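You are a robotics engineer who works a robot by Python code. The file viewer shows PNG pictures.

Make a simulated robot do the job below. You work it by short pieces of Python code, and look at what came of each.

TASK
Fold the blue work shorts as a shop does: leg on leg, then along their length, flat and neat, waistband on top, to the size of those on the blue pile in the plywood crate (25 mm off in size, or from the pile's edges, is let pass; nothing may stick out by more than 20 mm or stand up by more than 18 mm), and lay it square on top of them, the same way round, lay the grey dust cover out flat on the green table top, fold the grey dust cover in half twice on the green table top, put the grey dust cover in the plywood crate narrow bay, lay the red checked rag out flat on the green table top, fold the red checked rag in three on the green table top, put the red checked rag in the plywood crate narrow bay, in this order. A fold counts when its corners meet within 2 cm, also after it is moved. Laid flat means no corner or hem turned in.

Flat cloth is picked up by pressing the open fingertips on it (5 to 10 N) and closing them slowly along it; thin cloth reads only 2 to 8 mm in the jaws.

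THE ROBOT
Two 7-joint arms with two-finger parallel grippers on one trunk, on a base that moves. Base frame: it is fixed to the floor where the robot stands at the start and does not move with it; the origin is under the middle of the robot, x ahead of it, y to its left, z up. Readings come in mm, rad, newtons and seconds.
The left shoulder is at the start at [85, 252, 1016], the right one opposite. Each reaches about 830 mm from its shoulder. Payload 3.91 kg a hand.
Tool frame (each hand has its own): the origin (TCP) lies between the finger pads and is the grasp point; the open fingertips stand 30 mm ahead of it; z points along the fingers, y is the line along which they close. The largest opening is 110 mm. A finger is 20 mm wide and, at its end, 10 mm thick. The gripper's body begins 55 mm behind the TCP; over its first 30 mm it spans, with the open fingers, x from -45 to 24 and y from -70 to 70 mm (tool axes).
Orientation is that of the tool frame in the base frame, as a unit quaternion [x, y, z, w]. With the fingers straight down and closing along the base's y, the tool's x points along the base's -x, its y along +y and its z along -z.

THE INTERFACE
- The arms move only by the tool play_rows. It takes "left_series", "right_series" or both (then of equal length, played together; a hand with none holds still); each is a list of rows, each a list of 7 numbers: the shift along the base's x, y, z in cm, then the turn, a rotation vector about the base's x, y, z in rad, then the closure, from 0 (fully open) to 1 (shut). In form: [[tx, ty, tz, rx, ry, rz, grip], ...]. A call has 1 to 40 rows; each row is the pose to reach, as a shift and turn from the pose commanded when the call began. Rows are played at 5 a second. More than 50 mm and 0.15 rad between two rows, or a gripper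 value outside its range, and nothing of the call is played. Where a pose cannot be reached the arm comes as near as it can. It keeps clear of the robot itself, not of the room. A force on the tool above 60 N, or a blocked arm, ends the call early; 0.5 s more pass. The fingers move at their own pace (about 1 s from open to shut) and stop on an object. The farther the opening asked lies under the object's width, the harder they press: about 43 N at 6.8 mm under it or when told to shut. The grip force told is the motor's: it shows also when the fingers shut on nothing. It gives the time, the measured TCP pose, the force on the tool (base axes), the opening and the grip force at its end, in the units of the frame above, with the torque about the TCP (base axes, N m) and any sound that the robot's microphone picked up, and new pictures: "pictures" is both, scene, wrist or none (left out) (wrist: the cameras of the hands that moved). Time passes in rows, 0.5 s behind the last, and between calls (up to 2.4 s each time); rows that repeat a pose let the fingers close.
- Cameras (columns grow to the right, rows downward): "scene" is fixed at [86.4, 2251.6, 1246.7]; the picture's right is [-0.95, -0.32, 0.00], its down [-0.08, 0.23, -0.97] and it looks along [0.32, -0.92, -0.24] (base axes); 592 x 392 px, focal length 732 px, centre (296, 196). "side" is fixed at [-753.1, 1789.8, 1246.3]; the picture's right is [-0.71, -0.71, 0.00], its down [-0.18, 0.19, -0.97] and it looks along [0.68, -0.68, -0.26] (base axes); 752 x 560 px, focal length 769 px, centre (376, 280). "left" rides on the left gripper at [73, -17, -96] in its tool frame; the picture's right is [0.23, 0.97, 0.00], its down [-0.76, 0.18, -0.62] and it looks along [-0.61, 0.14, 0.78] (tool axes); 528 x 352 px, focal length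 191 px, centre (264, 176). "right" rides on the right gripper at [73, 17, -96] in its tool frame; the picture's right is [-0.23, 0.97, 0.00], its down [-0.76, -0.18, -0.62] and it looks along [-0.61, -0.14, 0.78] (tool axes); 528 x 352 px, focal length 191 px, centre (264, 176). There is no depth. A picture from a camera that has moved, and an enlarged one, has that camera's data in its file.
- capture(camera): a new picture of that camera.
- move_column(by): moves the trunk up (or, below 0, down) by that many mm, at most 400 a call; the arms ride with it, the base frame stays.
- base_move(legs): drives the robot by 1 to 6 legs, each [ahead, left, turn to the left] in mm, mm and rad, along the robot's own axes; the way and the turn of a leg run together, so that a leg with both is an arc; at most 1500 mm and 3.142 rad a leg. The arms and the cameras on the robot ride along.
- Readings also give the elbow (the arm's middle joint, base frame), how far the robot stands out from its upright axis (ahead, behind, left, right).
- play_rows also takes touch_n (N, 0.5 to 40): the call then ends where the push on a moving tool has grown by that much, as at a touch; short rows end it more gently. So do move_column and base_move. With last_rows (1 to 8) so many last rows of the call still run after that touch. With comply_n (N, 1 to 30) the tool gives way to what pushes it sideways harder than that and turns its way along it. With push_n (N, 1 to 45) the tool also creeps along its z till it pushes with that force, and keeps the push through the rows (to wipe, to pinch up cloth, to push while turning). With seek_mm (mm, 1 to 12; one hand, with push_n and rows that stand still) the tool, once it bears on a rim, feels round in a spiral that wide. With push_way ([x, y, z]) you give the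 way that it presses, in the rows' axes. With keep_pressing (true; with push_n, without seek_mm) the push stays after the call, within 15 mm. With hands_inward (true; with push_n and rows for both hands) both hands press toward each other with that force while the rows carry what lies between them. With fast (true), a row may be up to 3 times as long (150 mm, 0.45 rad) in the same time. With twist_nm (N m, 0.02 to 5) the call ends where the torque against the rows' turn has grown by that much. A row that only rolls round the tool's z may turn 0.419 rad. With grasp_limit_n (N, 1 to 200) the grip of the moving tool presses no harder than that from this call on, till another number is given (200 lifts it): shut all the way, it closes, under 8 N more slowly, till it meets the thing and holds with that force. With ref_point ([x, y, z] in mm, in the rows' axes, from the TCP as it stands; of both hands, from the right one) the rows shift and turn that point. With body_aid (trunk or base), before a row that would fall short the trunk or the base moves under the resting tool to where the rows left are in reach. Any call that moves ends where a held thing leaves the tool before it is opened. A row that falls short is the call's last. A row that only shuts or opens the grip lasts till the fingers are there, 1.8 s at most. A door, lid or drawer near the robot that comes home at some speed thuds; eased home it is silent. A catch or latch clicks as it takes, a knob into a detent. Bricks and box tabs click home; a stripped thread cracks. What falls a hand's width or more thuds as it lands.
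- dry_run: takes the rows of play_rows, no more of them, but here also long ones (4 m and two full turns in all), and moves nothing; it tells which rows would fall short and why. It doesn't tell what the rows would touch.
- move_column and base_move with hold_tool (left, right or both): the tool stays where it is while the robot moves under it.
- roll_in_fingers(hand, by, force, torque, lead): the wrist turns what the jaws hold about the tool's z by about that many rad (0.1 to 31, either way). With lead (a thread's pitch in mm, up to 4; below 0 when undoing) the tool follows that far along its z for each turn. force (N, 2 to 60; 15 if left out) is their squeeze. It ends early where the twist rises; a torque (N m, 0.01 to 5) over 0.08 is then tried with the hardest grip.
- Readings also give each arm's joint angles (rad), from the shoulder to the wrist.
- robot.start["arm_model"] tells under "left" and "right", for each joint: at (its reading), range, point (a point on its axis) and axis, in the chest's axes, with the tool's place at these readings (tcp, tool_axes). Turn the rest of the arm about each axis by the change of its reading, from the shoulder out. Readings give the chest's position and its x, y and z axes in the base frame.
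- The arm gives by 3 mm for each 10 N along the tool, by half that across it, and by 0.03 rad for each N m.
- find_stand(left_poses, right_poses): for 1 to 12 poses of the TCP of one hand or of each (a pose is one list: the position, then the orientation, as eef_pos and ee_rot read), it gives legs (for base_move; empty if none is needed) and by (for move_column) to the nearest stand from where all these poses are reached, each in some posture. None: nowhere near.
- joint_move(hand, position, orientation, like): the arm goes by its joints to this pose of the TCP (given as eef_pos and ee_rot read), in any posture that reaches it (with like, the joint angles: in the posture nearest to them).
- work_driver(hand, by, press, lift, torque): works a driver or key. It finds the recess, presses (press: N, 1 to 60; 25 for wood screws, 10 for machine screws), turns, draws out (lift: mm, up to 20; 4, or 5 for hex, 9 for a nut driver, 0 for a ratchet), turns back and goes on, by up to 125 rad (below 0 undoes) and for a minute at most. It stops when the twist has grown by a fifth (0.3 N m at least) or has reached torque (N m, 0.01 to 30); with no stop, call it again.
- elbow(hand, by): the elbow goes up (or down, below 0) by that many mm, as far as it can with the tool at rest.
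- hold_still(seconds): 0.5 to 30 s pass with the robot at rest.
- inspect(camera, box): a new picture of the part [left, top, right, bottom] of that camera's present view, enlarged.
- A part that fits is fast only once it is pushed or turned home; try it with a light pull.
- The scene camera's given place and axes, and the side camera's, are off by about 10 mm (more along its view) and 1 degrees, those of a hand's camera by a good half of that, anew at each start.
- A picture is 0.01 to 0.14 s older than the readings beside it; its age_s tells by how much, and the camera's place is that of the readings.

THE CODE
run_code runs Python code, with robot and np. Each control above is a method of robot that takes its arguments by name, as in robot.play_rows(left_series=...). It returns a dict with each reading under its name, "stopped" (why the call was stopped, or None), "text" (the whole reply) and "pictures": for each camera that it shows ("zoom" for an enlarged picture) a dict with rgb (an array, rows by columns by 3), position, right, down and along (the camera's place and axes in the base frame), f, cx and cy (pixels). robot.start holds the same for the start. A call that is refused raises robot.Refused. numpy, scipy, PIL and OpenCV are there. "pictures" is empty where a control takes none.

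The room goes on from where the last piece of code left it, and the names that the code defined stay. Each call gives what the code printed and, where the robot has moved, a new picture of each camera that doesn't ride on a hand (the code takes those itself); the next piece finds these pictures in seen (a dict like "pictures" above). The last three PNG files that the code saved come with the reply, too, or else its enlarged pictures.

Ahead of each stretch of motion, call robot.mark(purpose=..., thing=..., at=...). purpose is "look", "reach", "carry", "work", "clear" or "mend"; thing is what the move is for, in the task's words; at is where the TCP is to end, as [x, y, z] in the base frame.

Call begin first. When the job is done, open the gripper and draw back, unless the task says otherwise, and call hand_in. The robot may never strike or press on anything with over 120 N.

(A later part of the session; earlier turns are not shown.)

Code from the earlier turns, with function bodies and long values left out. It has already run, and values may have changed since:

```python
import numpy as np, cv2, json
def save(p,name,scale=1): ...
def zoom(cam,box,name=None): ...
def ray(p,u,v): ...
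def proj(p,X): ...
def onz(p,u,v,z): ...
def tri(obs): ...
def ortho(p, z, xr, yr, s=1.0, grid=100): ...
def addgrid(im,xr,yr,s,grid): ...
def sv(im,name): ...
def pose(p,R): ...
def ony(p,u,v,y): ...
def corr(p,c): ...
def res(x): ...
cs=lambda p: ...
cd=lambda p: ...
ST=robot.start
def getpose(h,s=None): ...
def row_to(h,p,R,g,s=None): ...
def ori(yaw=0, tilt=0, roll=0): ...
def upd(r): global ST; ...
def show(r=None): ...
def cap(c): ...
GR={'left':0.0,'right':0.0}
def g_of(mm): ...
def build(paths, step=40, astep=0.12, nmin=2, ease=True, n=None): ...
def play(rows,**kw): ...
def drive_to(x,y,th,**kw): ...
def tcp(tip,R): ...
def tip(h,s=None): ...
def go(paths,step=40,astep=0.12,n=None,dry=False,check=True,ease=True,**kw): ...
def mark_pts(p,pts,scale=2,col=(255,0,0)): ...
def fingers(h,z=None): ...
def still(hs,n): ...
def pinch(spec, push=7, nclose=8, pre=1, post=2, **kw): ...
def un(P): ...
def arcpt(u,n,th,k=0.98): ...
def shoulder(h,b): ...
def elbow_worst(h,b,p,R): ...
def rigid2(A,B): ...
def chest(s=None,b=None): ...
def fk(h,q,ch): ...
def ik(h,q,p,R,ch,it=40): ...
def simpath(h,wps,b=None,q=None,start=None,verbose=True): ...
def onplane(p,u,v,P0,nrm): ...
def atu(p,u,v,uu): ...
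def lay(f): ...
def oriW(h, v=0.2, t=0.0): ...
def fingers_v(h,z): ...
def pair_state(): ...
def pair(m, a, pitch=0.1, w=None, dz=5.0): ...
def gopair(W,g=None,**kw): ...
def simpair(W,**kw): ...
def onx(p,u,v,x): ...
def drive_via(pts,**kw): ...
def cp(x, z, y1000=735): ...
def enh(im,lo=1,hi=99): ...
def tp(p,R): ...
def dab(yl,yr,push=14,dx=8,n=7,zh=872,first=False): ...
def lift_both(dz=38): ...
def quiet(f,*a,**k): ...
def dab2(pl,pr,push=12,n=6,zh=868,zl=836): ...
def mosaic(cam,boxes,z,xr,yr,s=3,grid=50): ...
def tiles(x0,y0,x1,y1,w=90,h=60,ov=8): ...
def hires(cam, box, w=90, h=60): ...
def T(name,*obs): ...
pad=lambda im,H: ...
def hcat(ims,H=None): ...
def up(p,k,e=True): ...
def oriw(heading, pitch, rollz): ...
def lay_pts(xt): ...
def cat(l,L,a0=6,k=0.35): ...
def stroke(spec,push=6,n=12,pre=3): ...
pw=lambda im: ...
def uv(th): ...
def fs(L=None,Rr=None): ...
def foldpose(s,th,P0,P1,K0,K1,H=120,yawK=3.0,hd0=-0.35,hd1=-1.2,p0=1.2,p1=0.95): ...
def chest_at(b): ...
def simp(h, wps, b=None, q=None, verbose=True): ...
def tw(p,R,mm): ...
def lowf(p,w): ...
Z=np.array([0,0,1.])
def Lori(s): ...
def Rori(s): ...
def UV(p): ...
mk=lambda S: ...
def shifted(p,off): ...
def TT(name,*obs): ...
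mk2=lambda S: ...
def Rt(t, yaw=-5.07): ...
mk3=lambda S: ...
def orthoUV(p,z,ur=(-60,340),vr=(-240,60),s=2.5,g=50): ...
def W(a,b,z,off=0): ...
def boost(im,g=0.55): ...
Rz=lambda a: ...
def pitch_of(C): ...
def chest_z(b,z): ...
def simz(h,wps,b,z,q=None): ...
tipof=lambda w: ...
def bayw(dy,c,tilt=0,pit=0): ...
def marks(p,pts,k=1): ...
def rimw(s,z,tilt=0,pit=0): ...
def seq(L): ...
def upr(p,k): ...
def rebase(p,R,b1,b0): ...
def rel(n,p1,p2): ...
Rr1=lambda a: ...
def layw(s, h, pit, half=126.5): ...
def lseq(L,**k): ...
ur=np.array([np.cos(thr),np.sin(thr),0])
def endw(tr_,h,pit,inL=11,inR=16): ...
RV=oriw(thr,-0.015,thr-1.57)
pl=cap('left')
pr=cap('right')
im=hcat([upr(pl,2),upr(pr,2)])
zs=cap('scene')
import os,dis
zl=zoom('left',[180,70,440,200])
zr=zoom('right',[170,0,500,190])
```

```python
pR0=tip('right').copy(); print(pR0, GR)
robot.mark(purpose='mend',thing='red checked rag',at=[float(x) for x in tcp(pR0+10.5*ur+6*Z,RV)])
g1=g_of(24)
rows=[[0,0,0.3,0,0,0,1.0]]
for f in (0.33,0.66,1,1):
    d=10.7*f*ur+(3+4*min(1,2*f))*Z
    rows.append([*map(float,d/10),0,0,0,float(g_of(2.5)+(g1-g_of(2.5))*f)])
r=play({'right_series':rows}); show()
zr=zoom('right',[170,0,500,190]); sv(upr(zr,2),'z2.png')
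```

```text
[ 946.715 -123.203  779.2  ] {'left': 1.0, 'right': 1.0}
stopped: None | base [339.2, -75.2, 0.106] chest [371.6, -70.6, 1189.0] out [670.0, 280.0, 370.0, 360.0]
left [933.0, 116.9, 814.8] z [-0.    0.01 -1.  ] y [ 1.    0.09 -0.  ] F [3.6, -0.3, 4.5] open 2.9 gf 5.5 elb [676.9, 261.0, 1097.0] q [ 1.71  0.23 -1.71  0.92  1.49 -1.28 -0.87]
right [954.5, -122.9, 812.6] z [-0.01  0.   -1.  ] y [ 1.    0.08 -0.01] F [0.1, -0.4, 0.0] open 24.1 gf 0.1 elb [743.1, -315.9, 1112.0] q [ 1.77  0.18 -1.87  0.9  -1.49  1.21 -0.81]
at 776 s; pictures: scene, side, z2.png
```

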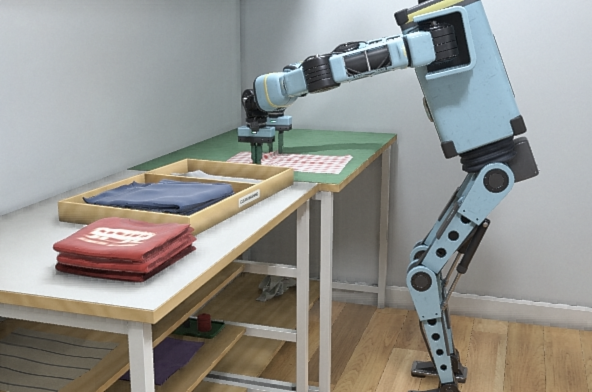

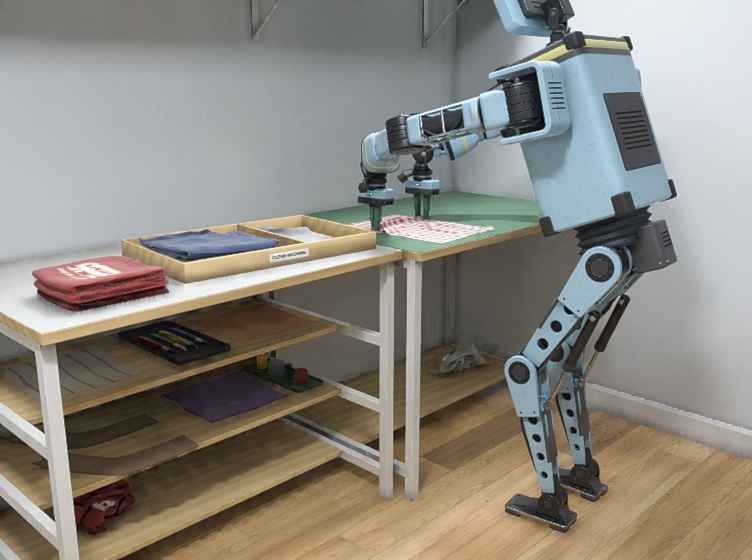

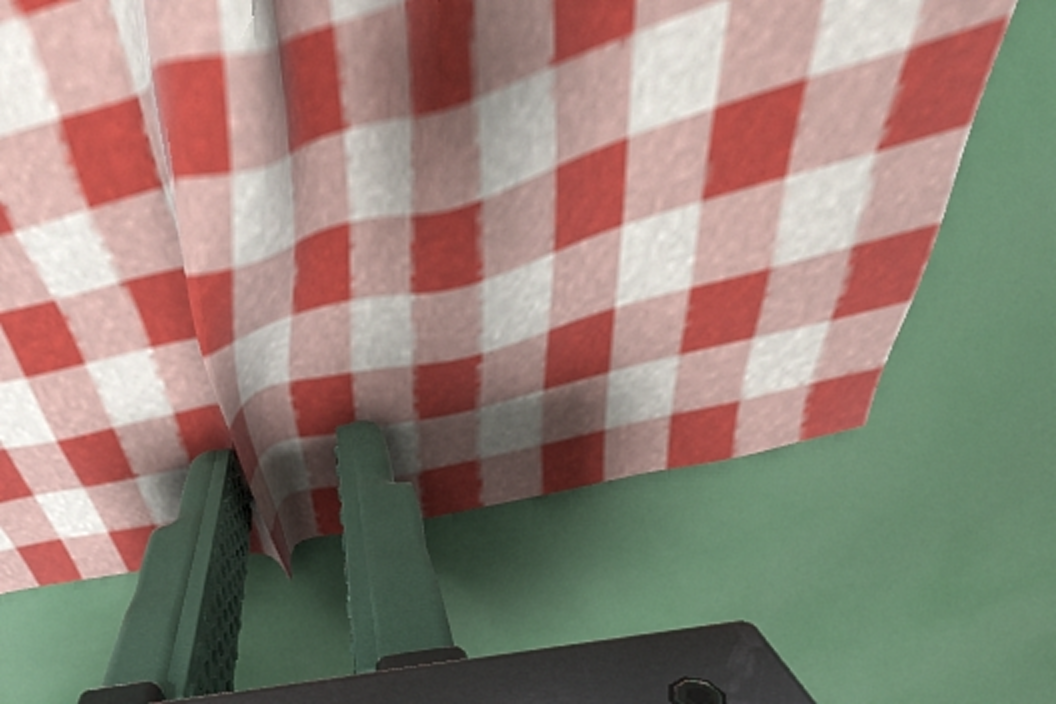

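```python
robot.mark(purpose='reach',thing='red checked rag',at=[float(x) for x in tcp(tip('right')-10.7*ur-3*Z,RV)])
r=pinch({'right':-10.7*ur},push=7,nclose=7,pre=3,post=2,push_way=[0,0,-1])
print(tip('right'))
zr=zoom('right',[170,0,500,190]); sv(upr(zr,2),'z2.png')
```

```text
stopped: None | base [339.2, -75.2, 0.106] chest [371.2, -70.6, 1189.1] out [660.0, 280.0, 370.0, 370.0]
left [932.4, 117.1, 815.0] z [-0.  0. -1.] y [ 1.    0.09 -0.  ] F [2.9, 0.0, 7.3] open 2.9 gf 5.8 elb [676.9, 262.0, 1097.0] q [ 1.71  0.23 -1.71  0.92  1.49 -1.28 -0.87]
right [946.7, -123.5, 809.3] z [-0. -0. -1.] y [ 1.    0.08 -0.  ] F [5.3, 0.0, 7.0] open 2.2 gf 43.1 elb [743.1, -324.1, 1112.9] q [ 1.77  0.2  -1.88  0.96 -1.52  1.19 -0.77]
[ 946.619 -123.588  779.3  ]
at 778 s; pictures: scene, side, z2.png
```

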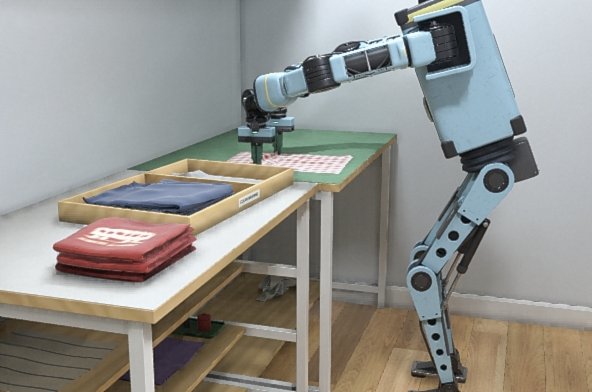

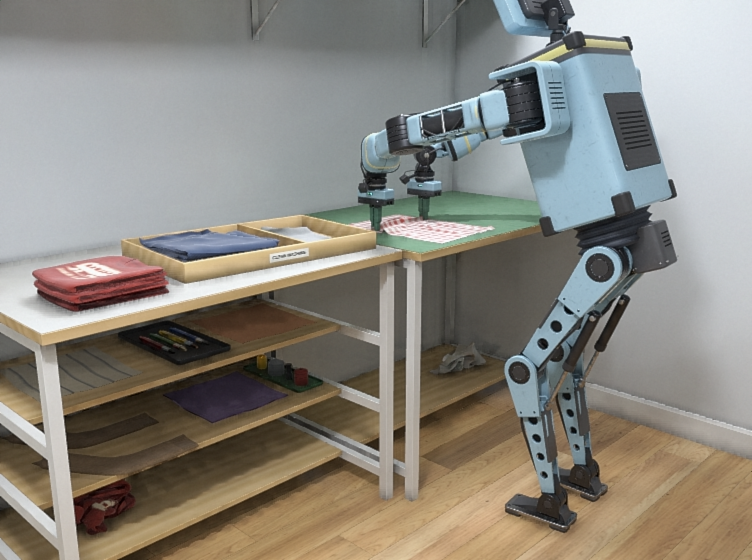

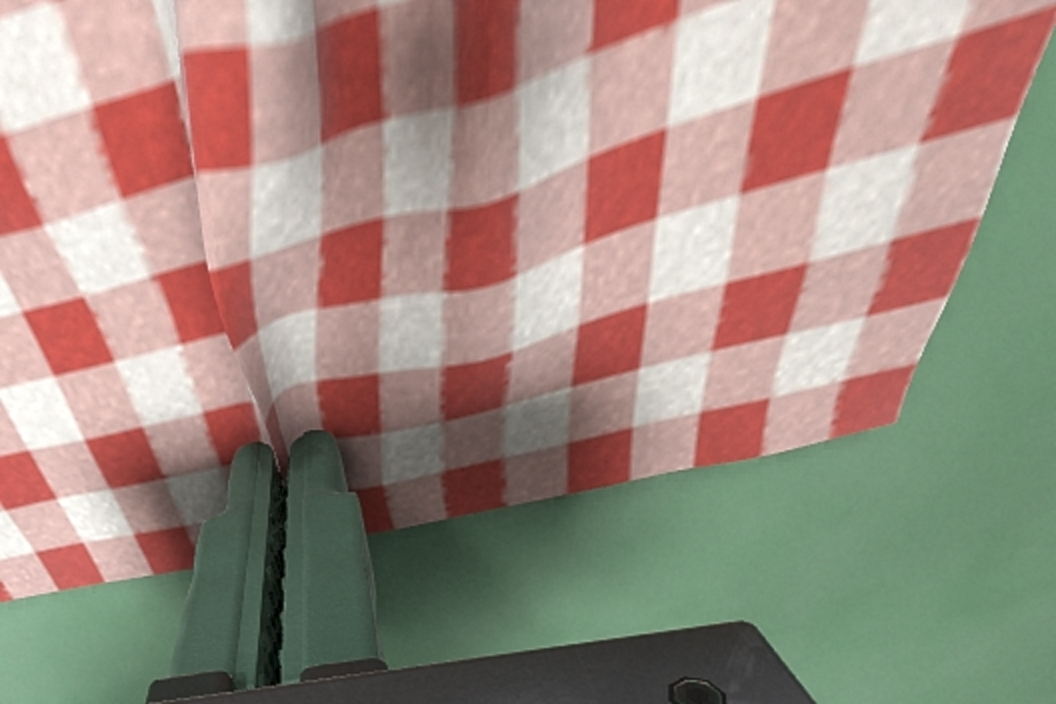

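```python
zl=zoom('left',[225,100,315,160]); zr=zoom('right',[205,90,295,150]); zr2=zoom('right',[170,0,290,80])
zs=zoom('side',[345,185,445,255])
sv(np.vstack([hcat([upr(zl,2),upr(zr,2)]),hcat([upr(zr2,2),cv2.resize(zs['rgb'],(1056,704),interpolation=cv2.INTER_CUBIC)])]),'z1.png')
print(ST['text'][:1500])
```

```text
clock: 778.1
left_eef_pos: [932.4, 117.1, 815.0]
left_ee_rot: [0.676, 0.737, 0.0, -0.002]
left_force: [2.9, 0.0, 7.3]
left_mean force: [2.9, -0.06, 7.32]
left_moment: [0.12, -0.08, -0.01]
left_opening: 2.9
left_grasp_force: 5.8
left_joint angles: [1.707, 0.229, -1.707, 0.922, 1.491, -1.279, -0.867]
left_elbow: [676.9, 262.0, 1097.0]
right_eef_pos: [946.7, -123.5, 809.3]
right_ee_rot: [0.679, 0.734, -0.002, 0.0]
right_force: [5.3, 0.0, 7.0]
right_mean force: [5.32, -0.02, 7.09]
right_moment: [-0.05, -0.15, 0.04]
right_opening: 2.2
right_grasp_force: 43.1
right_joint angles: [1.773, 0.202, -1.881, 0.962, -1.518, 1.19, -0.768]
right_elbow: [743.1, -324.1, 1112.9]
right joints allow a turn about the tool's z of: [3.84, -2.094]
trunk travel left (down, up): [-441.0, 73.0]
robot x, y, heading: [339.2, -75.2, 0.106]
stands out: [660.0, 280.0, 370.0, 370.0]
chest position: [371.2, -70.6, 1189.1]
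chest axes: [[0.9224, 0.0963, -0.3739], [-0.1038, 0.9946, 0.0], [0.3719, 0.0388, 0.9275]]
stops so far: 4
at 778 s; pictures: none, as the robot has not moved
```

View /workdir/runs/start0/z1.png

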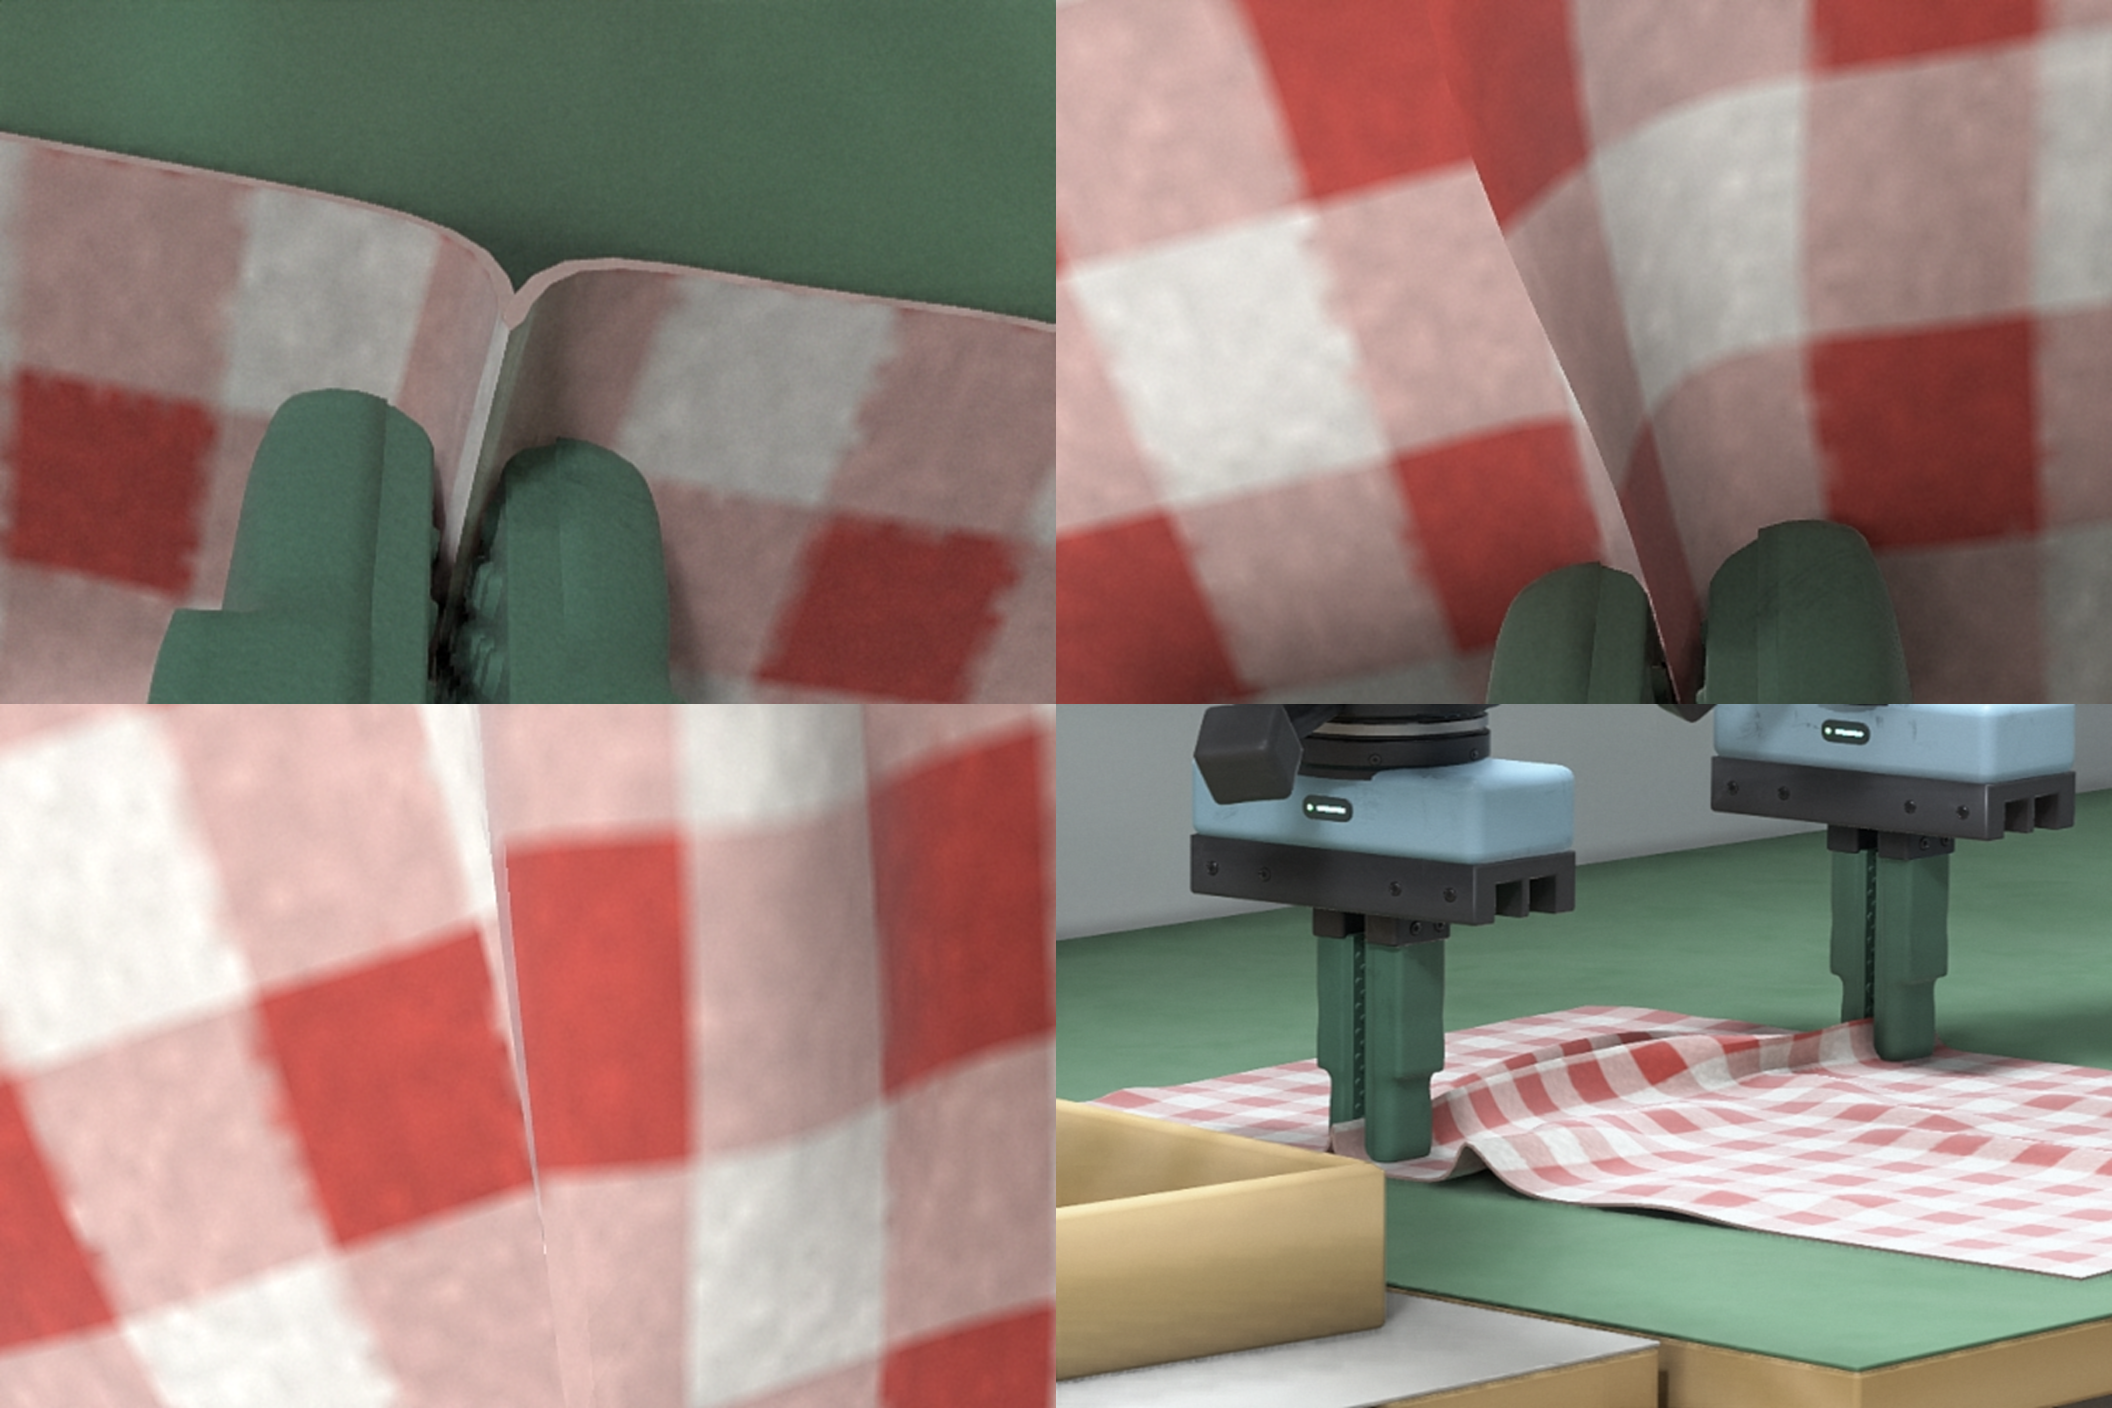

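```python
pl=cap('left'); pr=cap('right')
print('far L',onz(pl,858/2,301/2,785), 'far R',onz(pr,(1960-1056)/2,265/2,779))
for b in [(339,-75,0.106),(370,-72,0.106),(390,-70,0.106),(410,-68,0.106)]:
  for z in (1189,1140,1090,1040):
    out=[]
    for h,far,near in (('left',(1062,128,785),(668,96,785)),('right',(1088,-112,780),(688,-143,780))):
        for nm,p in (('far',far),('near',near)):
            m,j,e,els,q=simz(h,[(np.array(p,float),RV)],b,z)
            out.append('%s %s m%.2f j%d e%.0f q4 %.2f ez%.0f ey%.0f'%(h[0],nm,m,j,e,q[3],els[-1][2],els[-1][1]))
    print(b[0],z,' | '.join(out))
```

```text
far L [1051.264  155.655  785.   ] far R [1081.621 -129.464  779.   ]
339 1189 l far m-0.83 j4 e108 q4 -0.28 ez1086 ey86 | l near m0.39 j4 e0 q4 2.12 ez1098 ey385 | r far m0.60 j3 e185 q4 1.26 ez1149 ey-386 | r near m0.43 j4 e0 q4 2.08 ez1134 ey-418
339 1140 l far m-1.33 j4 e137 q4 -0.78 ez1063 ey11 | l near m0.27 j4 e0 q4 2.24 ez1069 ey395 | r far m0.69 j3 e166 q4 1.27 ez1110 ey-388 | r near m0.31 j4 e0 q4 2.21 ez1109 ey-427
339 1090 l far m-0.76 j4 e56 q4 -0.21 ez1047 ey93 | l near m0.18 j4 e0 q4 2.33 ez1039 ey401 | r far m0.72 j3 e205 q4 1.59 ez1091 ey-432 | r near m0.21 j4 e0 q4 2.30 ez1083 ey-434
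339 1040 l far m-1.14 j4 e77 q4 -0.59 ez1019 ey36 | l near m0.12 j4 e0 q4 2.39 ez1011 ey404 | r far m-0.31 j4 e34 q4 0.24 ez1016 ey-223 | r near m0.16 j4 e0 q4 2.36 ez1058 ey-439
370 1189 l far m-0.76 j4 e71 q4 -0.21 ez1087 ey95 | l near m0.30 j4 e0 q4 2.21 ez1093 ey391 | r far m-0.80 j4 e79 q4 -0.25 ez1079 ey-159 | r near m0.34 j4 e0 q4 2.17 ez1128 ey-415
370 1140 l far m0.43 j4 e84 q4 0.98 ez1083 ey282 | l near m0.18 j4 e0 q4 2.34 ez1063 ey399 | r far m-0.67 j4 e44 q4 -0.12 ez1055 ey-173 | r near m0.22 j4 e0 q4 2.30 ez1104 ey-421
370 1090 l far m-0.11 j4 e17 q4 0.44 ez1043 ey198 | l near m0.08 j4 e0 q4 2.43 ez1035 ey404 | r far m-0.56 j4 e18 q4 -0.01 ez1034 ey-183 | r near m0.12 j4 e0 q4 2.39 ez1079 ey-426
370 1040 l far m-0.36 j4 e0 q4 0.19 ez1016 ey157 | l near m0.03 j4 e0 q4 2.49 ez1009 ey405 | r far m-0.31 j4 e3 q4 0.24 ez1015 ey-218 | r near m0.06 j4 e0 q4 2.45 ez1056 ey-429
390 1189 l far m0.37 j4 e84 q4 0.92 ez1108 ey274 | l near m0.24 j4 e0 q4 2.27 ez1088 ey393 | r far m0.52 j4 e104 q4 1.07 ez1124 ey-351 | r near m0.29 j4 e0 q4 2.23 ez1123 ey-411
390 1140 l far m-0.34 j4 e12 q4 0.21 ez1066 ey161 | l near m0.12 j4 e0 q4 2.39 ez1059 ey400 | r far m-0.05 j4 e20 q4 0.50 ez1074 ey-258 | r near m0.16 j4 e0 q4 2.35 ez1099 ey-416
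390 1090 l far m-0.05 j4 e0 q4 0.50 ez1042 ey207 | l near m0.02 j4 e0 q4 2.49 ez1031 ey403 | r far m-0.13 j4 e0 q4 0.42 ez1045 ey-243 | r near m0.06 j4 e0 q4 2.45 ez1076 ey-418
390 1040 l far m0.13 j4 e0 q4 0.68 ez1017 ey235 | l near m-0.04 j4 e0 q4 2.55 ez1006 ey404 | r far m0.09 j4 e0 q4 0.64 ez1026 ey-275 | r near m0.01 j4 e0 q4 2.51 ez1055 ey-421
410 1189 l far m-0.28 j4 e18 q4 0.27 ez1092 ey172 | l near m0.19 j4 e0 q4 2.32 ez1083 ey395 | r far m-0.69 j4 e31 q4 -0.14 ez1079 ey-166 | r near m0.23 j4 e0 q4 2.28 ez1118 ey-406
410 1140 l far m-0.05 j4 e0 q4 0.50 ez1067 ey207 | l near m0.06 j4 e0 q4 2.45 ez1053 ey400 | r far m-0.14 j4 e0 q4 0.41 ez1069 ey-241 | r near m0.11 j4 e0 q4 2.40 ez1093 ey-409
410 1090 l far m0.22 j4 e0 q4 0.77 ez1043 ey250 | l near m-0.04 j4 e0 q4 2.55 ez1026 ey402 | r far m0.18 j4 e0 q4 0.73 ez1054 ey-287 | r near m0.01 j4 e0 q4 2.50 ez1071 ey-409
410 1040 l far m0.34 j4 e0 q4 0.89 ez1017 ey268 | l near m-0.09 j4 e0 q4 2.61 ez1003 ey400 | r far m0.31 j4 e0 q4 0.86 ez1031 ey-305 | r near m-0.05 j4 e0 q4 2.56 ez1052 ey-410
at 778 s; pictures: none, as the robot has not moved
```

```python
a=zoom('side',[340,230,640,540]); b=zoom('scene',[250,150,510,392])
sv(hcat([upr(a,2),upr(b,2)],H=900),'z1.png'); print(a['rgb'].shape,b['rgb'].shape, type(cs), type(cd))
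print(open('printed.txt').read()[:300] if os.path.exists('printed.txt') else '')
```

```text
Traceback (most recent call last):
  File "code354", line 2, in <module>
    sv(hcat([upr(a,2),upr(b,2)],H=900),'z1.png'); print(a['rgb'].shape,b['rgb'].shape, type(cs), type(cd))
       ~~~~^^^^^^^^^^^^^^^^^^^^^^^^^^^
  File "code119", line 3, in hcat
    return np.hstack([np.vstack([i,np.zeros((H-i.shape[0],i.shape[1],3),np.uint8)]) for i in ims])
                                   ~~~~~~~~^^^^^^^^^^^^^^^^^^^^^^^^^^^^^^^^^^^^^^
ValueError: negative dimensions are not allowed
at 778 s; pictures: 1833_zoom.png, 1834_zoom.png
```

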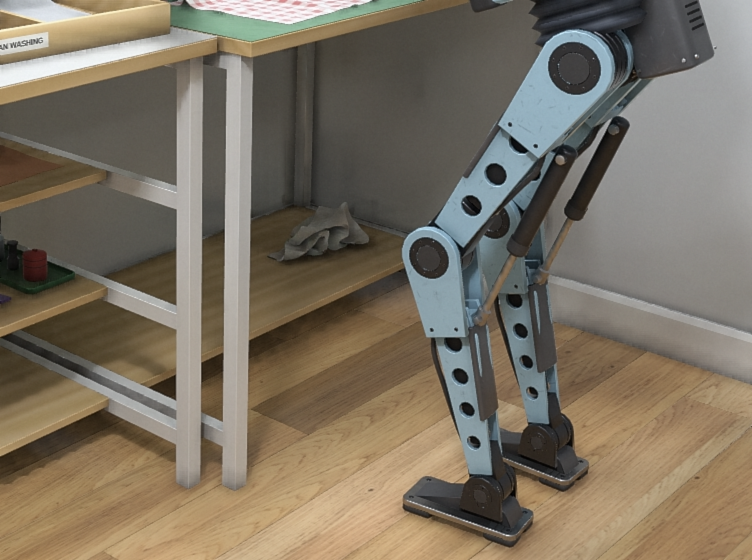

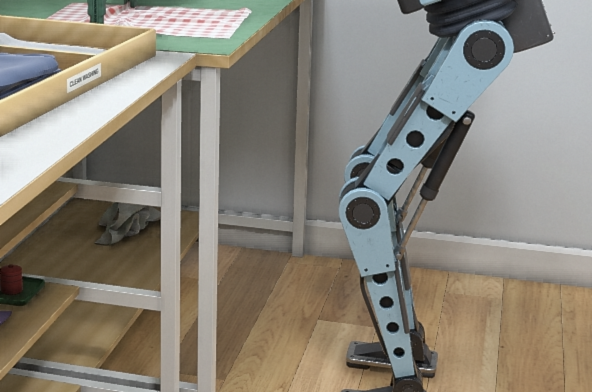

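```python
tL,tR=tip('left').copy(),tip('right').copy()
robot.mark(purpose='mend',thing='red checked rag',at=[1049,131,850])
def relrows(d,mm0,mm1,prof):
    return [[*map(float,(np.array(d)*[f,f,0]+[0,0,z])/10),0,0,0,float(g_of(mm0+(mm1-mm0)*o))] for f,z,o in prof]
prof=[(0,3,0.1),(0,6,0.45),(0.2,16,0.8),(0.6,30,1),(1,38,1)]
r=play({'left_series':relrows((-6,0,0),2.5,34,prof),'right_series':relrows((6,2,0),2.5,34,prof)}); show()
print(tip('left'),tip('right'))
robot.mark(purpose='reach',thing='red checked rag',at=[1049,131,850])
r=drive_to(462,-62,0.106)
print(tip('left'),tip('right'))
pl=cap('left'); pr=cap('right')
sv(hcat([upr(pl,2),upr(pr,2)]),'h.png')
```

```text
stopped: None | base [339.1, -75.2, 0.106] chest [371.6, -70.5, 1189.0] out [660.0, 280.0, 390.0, 380.0]
left [924.2, 116.9, 849.7] z [-0.01  0.   -1.  ] y [ 1.    0.09 -0.01] F [-0.1, -0.5, 0.2] open 33.8 gf 0.1 elb [676.1, 281.0, 1114.8] q [ 1.76  0.29 -1.68  1.06  1.49 -1.34 -0.8 ]
right [950.1, -122.1, 844.2] z [-0.02 -0.   -1.  ] y [ 1.    0.08 -0.02] F [0.3, -0.1, 0.1] open 34.2 gf 0.0 elb [747.0, -329.9, 1131.9] q [ 1.83  0.22 -1.86  1.   -1.49  1.25 -0.76]
[923.901 116.93  819.701] [ 949.635 -122.161  814.204]
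stopped: None | base [461.5, -61.7, 0.105] chest [493.1, -57.9, 1189.3] out [660.0, 280.0, 390.0, 380.0]
left [1045.8, 129.8, 850.0] z [-0.01  0.   -1.  ] y [ 1.    0.09 -0.01] F [-0.3, -0.3, 0.5] open 33.8 gf 0.0 elb [798.0, 294.0, 1115.1] q [ 1.76  0.29 -1.68  1.05  1.49 -1.34 -0.81]
right [1071.7, -109.5, 844.4] z [-0.01 -0.   -1.  ] y [ 1.    0.08 -0.01] F [0.3, -0.2, 0.0] open 34.2 gf 0.1 elb [869.1, -317.0, 1132.0] q [ 1.83  0.22 -1.86  1.   -1.49  1.25 -0.76]
[1045.542  129.874  820.001] [1071.276 -109.517  814.403]
at 781 s; pictures: scene, side
```

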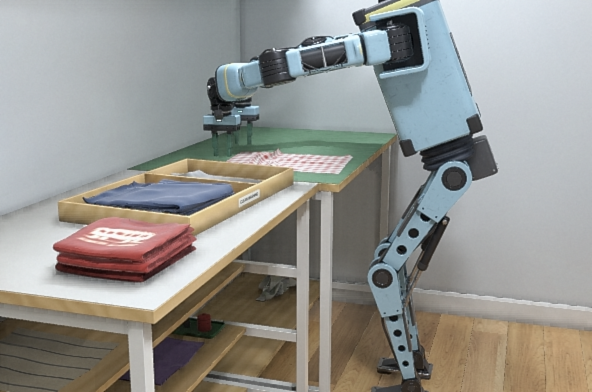

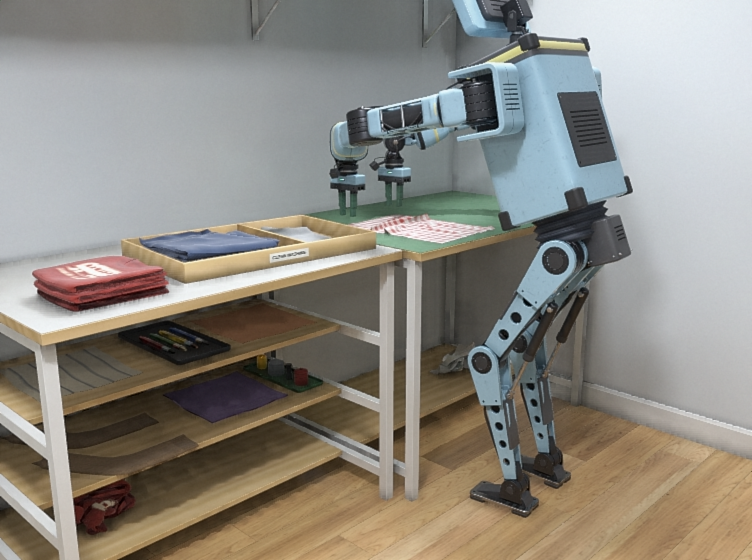

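View /workdir/runs/start0/h.png

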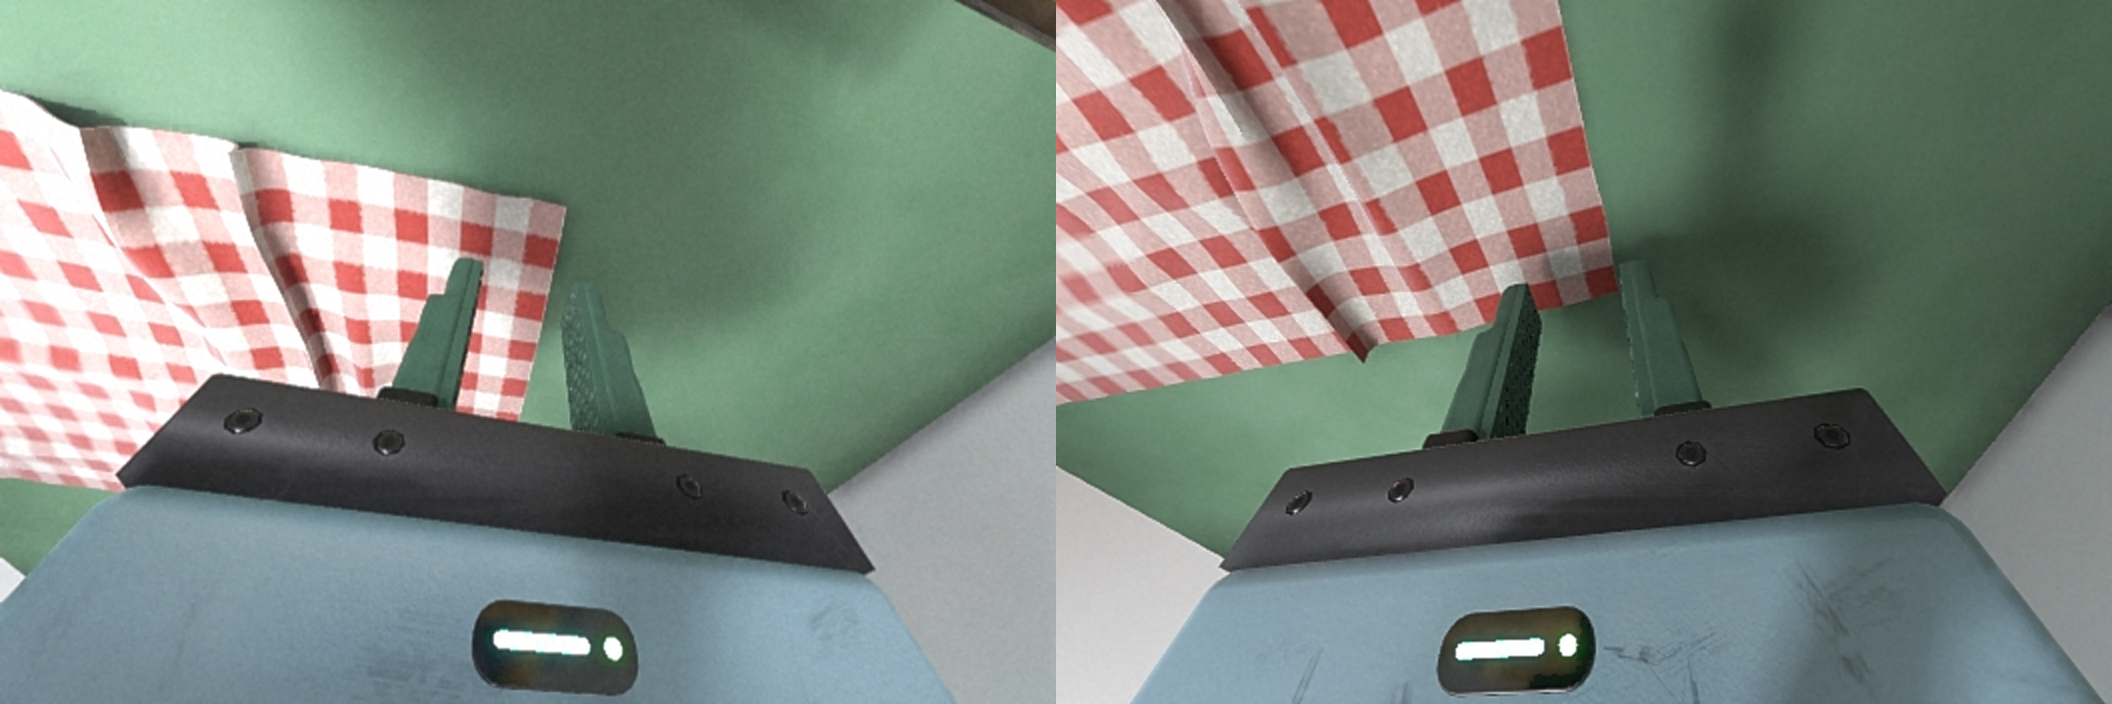

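```python
print('L corner',onz(pl,566/2,207/2,785),'hem',onz(pl,548/2,300/2,785),onz(pl,522/2,415/2,785),'side',onz(pl,430/2,180/2,785))
print('R corner',onz(pr,(1617-1056)/2,292/2,780),'hem',onz(pr,(1600-1056)/2,200/2,780),onz(pr,(1560-1056)/2,0,780),'side',onz(pr,(1450-1056)/2,332/2,780))
a=zoom('left',[215,85,315,165]); b=zoom('right',[210,100,310,180])
sv(hcat([upr(a,2),upr(b,2)]),'z1.png')
print(tip('left'),tip('right'))
```

```text
L corner [1053.295  156.83   785.   ] hem [1061.229  113.015  785.   ] [1073.707   31.285  785.   ] side [998.209 149.815 785.   ]
R corner [1083.991 -127.752  780.   ] hem [1081.219  -84.331  780.   ] [1076.379  -22.947  780.   ] side [ 996.025 -139.109  780.   ]
[1045.542  129.874  820.001] [1071.276 -109.517  814.403]
at 781 s; pictures: none, as the robot has not moved
```

```python
import linecache
ks=sorted([k for k in linecache.cache if k.startswith('code')],key=lambda k:int(k[4:]))
hL,hR=0.13,0.07
RLg=oriw(hL,-0.033,hL-1.57); RRg=oriw(hR,-0.033,hR-1.57)
uL=np.array([np.cos(hL),np.sin(hL),0]); uR=np.array([np.cos(hR),np.sin(hR),0])
gL=np.array([1052.0,140.3,786.5]); gR=np.array([1078.8,-112,781.5])
robot.mark(purpose='reach',thing='red checked rag',at=[float(x) for x in tcp(gL,RLg)])
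r=go({'left':[tw(gL+14*Z,RLg,34),tw(gL,RLg,34)],'right':[tw(gR+14*Z,RRg,34),tw(gR,RRg,34)]},step=12)
print(tip('left'),tip('right'))
a=zoom('left',[205,85,325,165]); b=zoom('right',[205,100,325,180])
sv(hcat([upr(a,2),upr(b,2)]),'z1.png')
```

```text
stopped: None | base [461.8, -61.7, 0.105] chest [494.1, -57.8, 1189.2] out [670.0, 280.0, 380.0, 360.0]
left [1053.5, 140.4, 816.0] z [-0.03 -0.01 -1.  ] y [ 0.99  0.13 -0.03] F [-0.2, -0.7, 0.5] open 33.8 gf 0.1 elb [797.9, 278.9, 1093.8] q [ 1.7   0.24 -1.67  0.9   1.49 -1.31 -0.87]
right [1079.8, -111.8, 811.4] z [-0.03 -0.01 -1.  ] y [ 1.    0.07 -0.03] F [0.1, -0.1, 0.3] open 34.2 gf 0.1 elb [865.0, -297.1, 1109.0] q [ 1.76  0.16 -1.86  0.85 -1.49  1.23 -0.84]
[1052.494  140.167  786.018] [1078.914 -111.958  781.414]
at 783 s; pictures: scene, side
```

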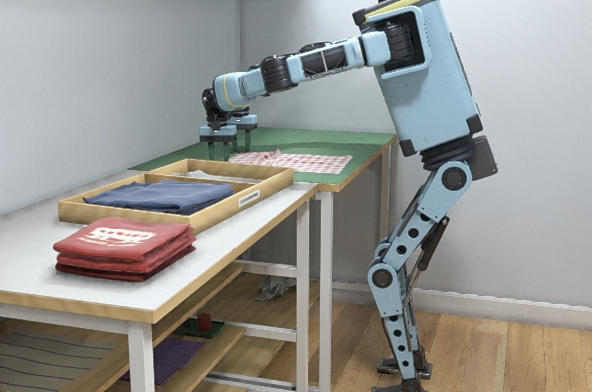

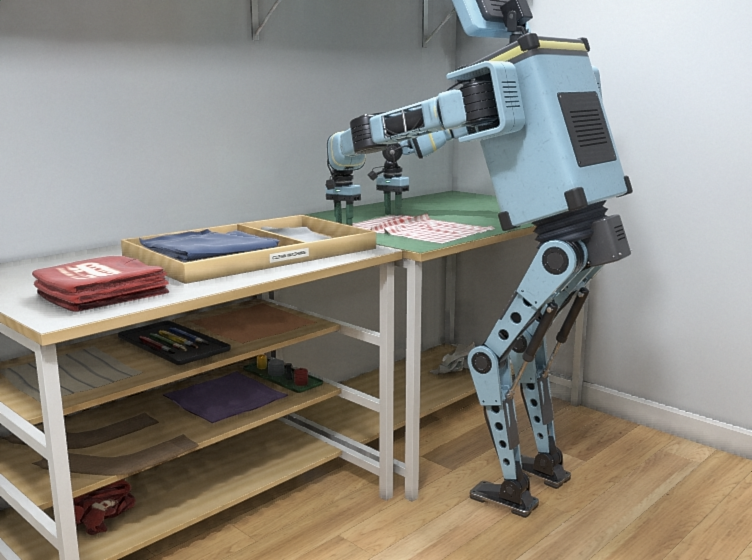

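View /workdir/runs/start0/z1.png

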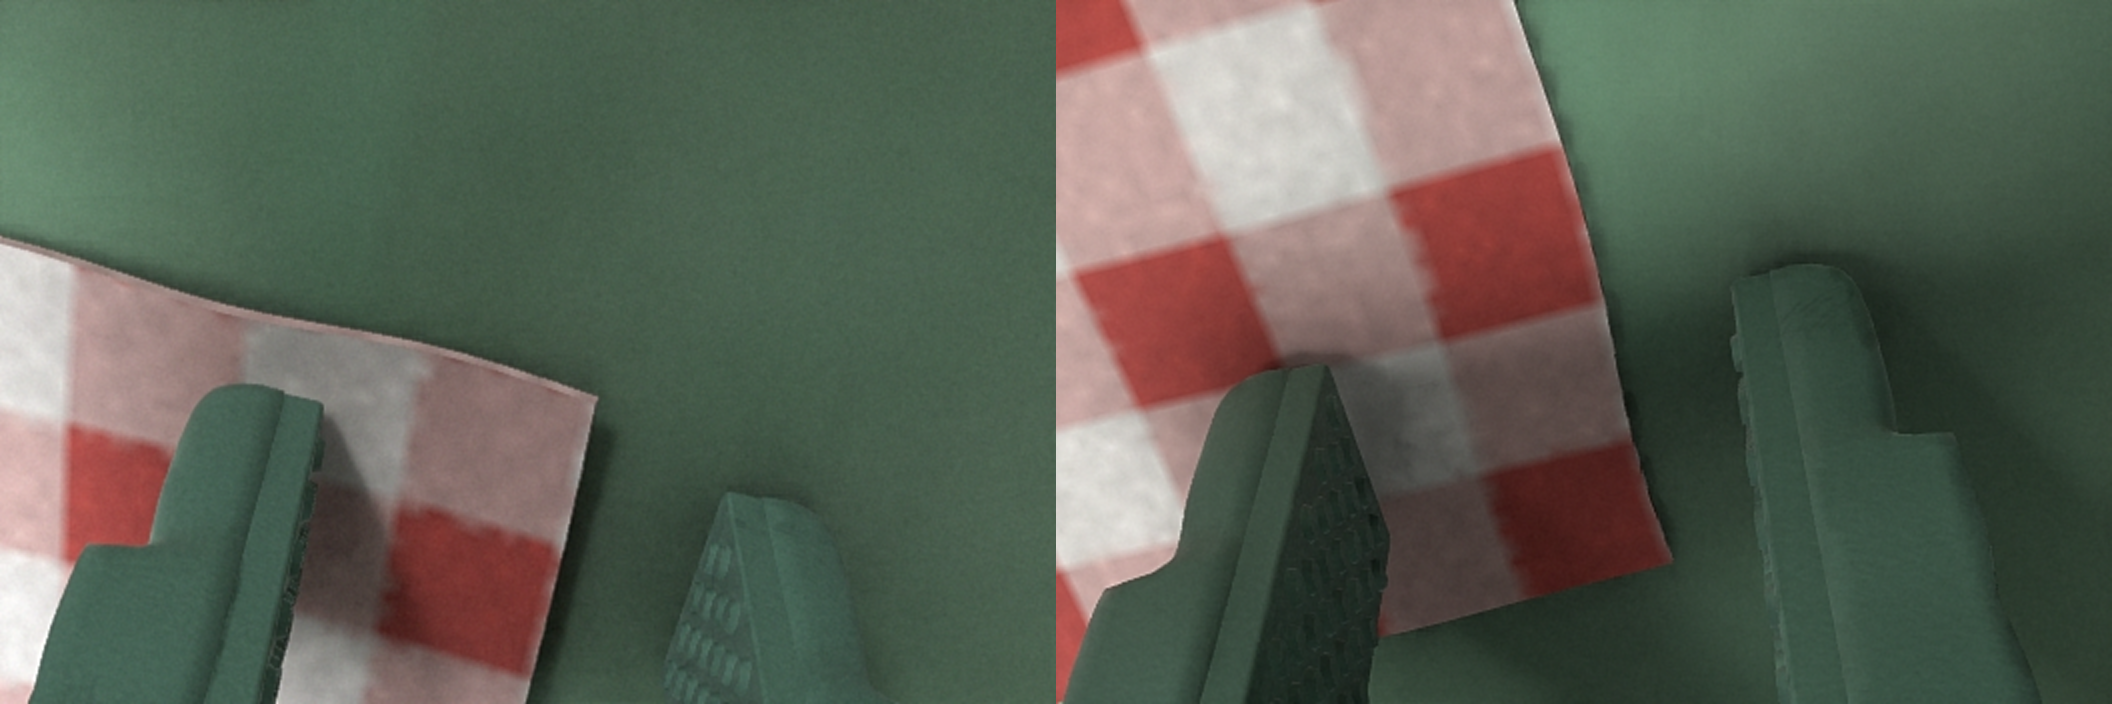

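```python
r=pinch({'left':-16*uL,'right':-16*uR},push=4.5,nclose=10,pre=3,post=2,push_way=[0,0,-1])
print(tip('left'),tip('right'))
a=zoom('left',[205,85,325,165]); b=zoom('right',[205,100,325,180])
c=zoom('side',[315,190,415,240])
sv(hcat([upr(a,2),upr(b,2)]),'z1.png'); sv(upr(c,1.5),'z2.png')
```

```text
stopped: None | base [461.8, -61.7, 0.105] chest [493.8, -57.7, 1189.2] out [660.0, 280.0, 390.0, 370.0]
left [1039.1, 138.4, 814.7] z [-0.03 -0.   -1.  ] y [ 0.99  0.13 -0.03] F [0.3, 0.3, 6.3] open 1.8 gf 39.1 elb [793.1, 293.3, 1094.1] q [ 1.69  0.29 -1.68  1.01  1.47 -1.31 -0.8 ]
right [1065.4, -112.0, 810.3] z [-0.03  0.   -1.  ] y [ 1.    0.07 -0.03] F [1.6, 1.1, 3.5] open 0.0 gf 33.9 elb [865.1, -313.1, 1112.1] q [ 1.77  0.21 -1.87  0.96 -1.51  1.21 -0.78]
[1038.084  138.333  784.717] [1064.59  -111.903  780.311]
at 786 s; pictures: scene, side, z2.png
```

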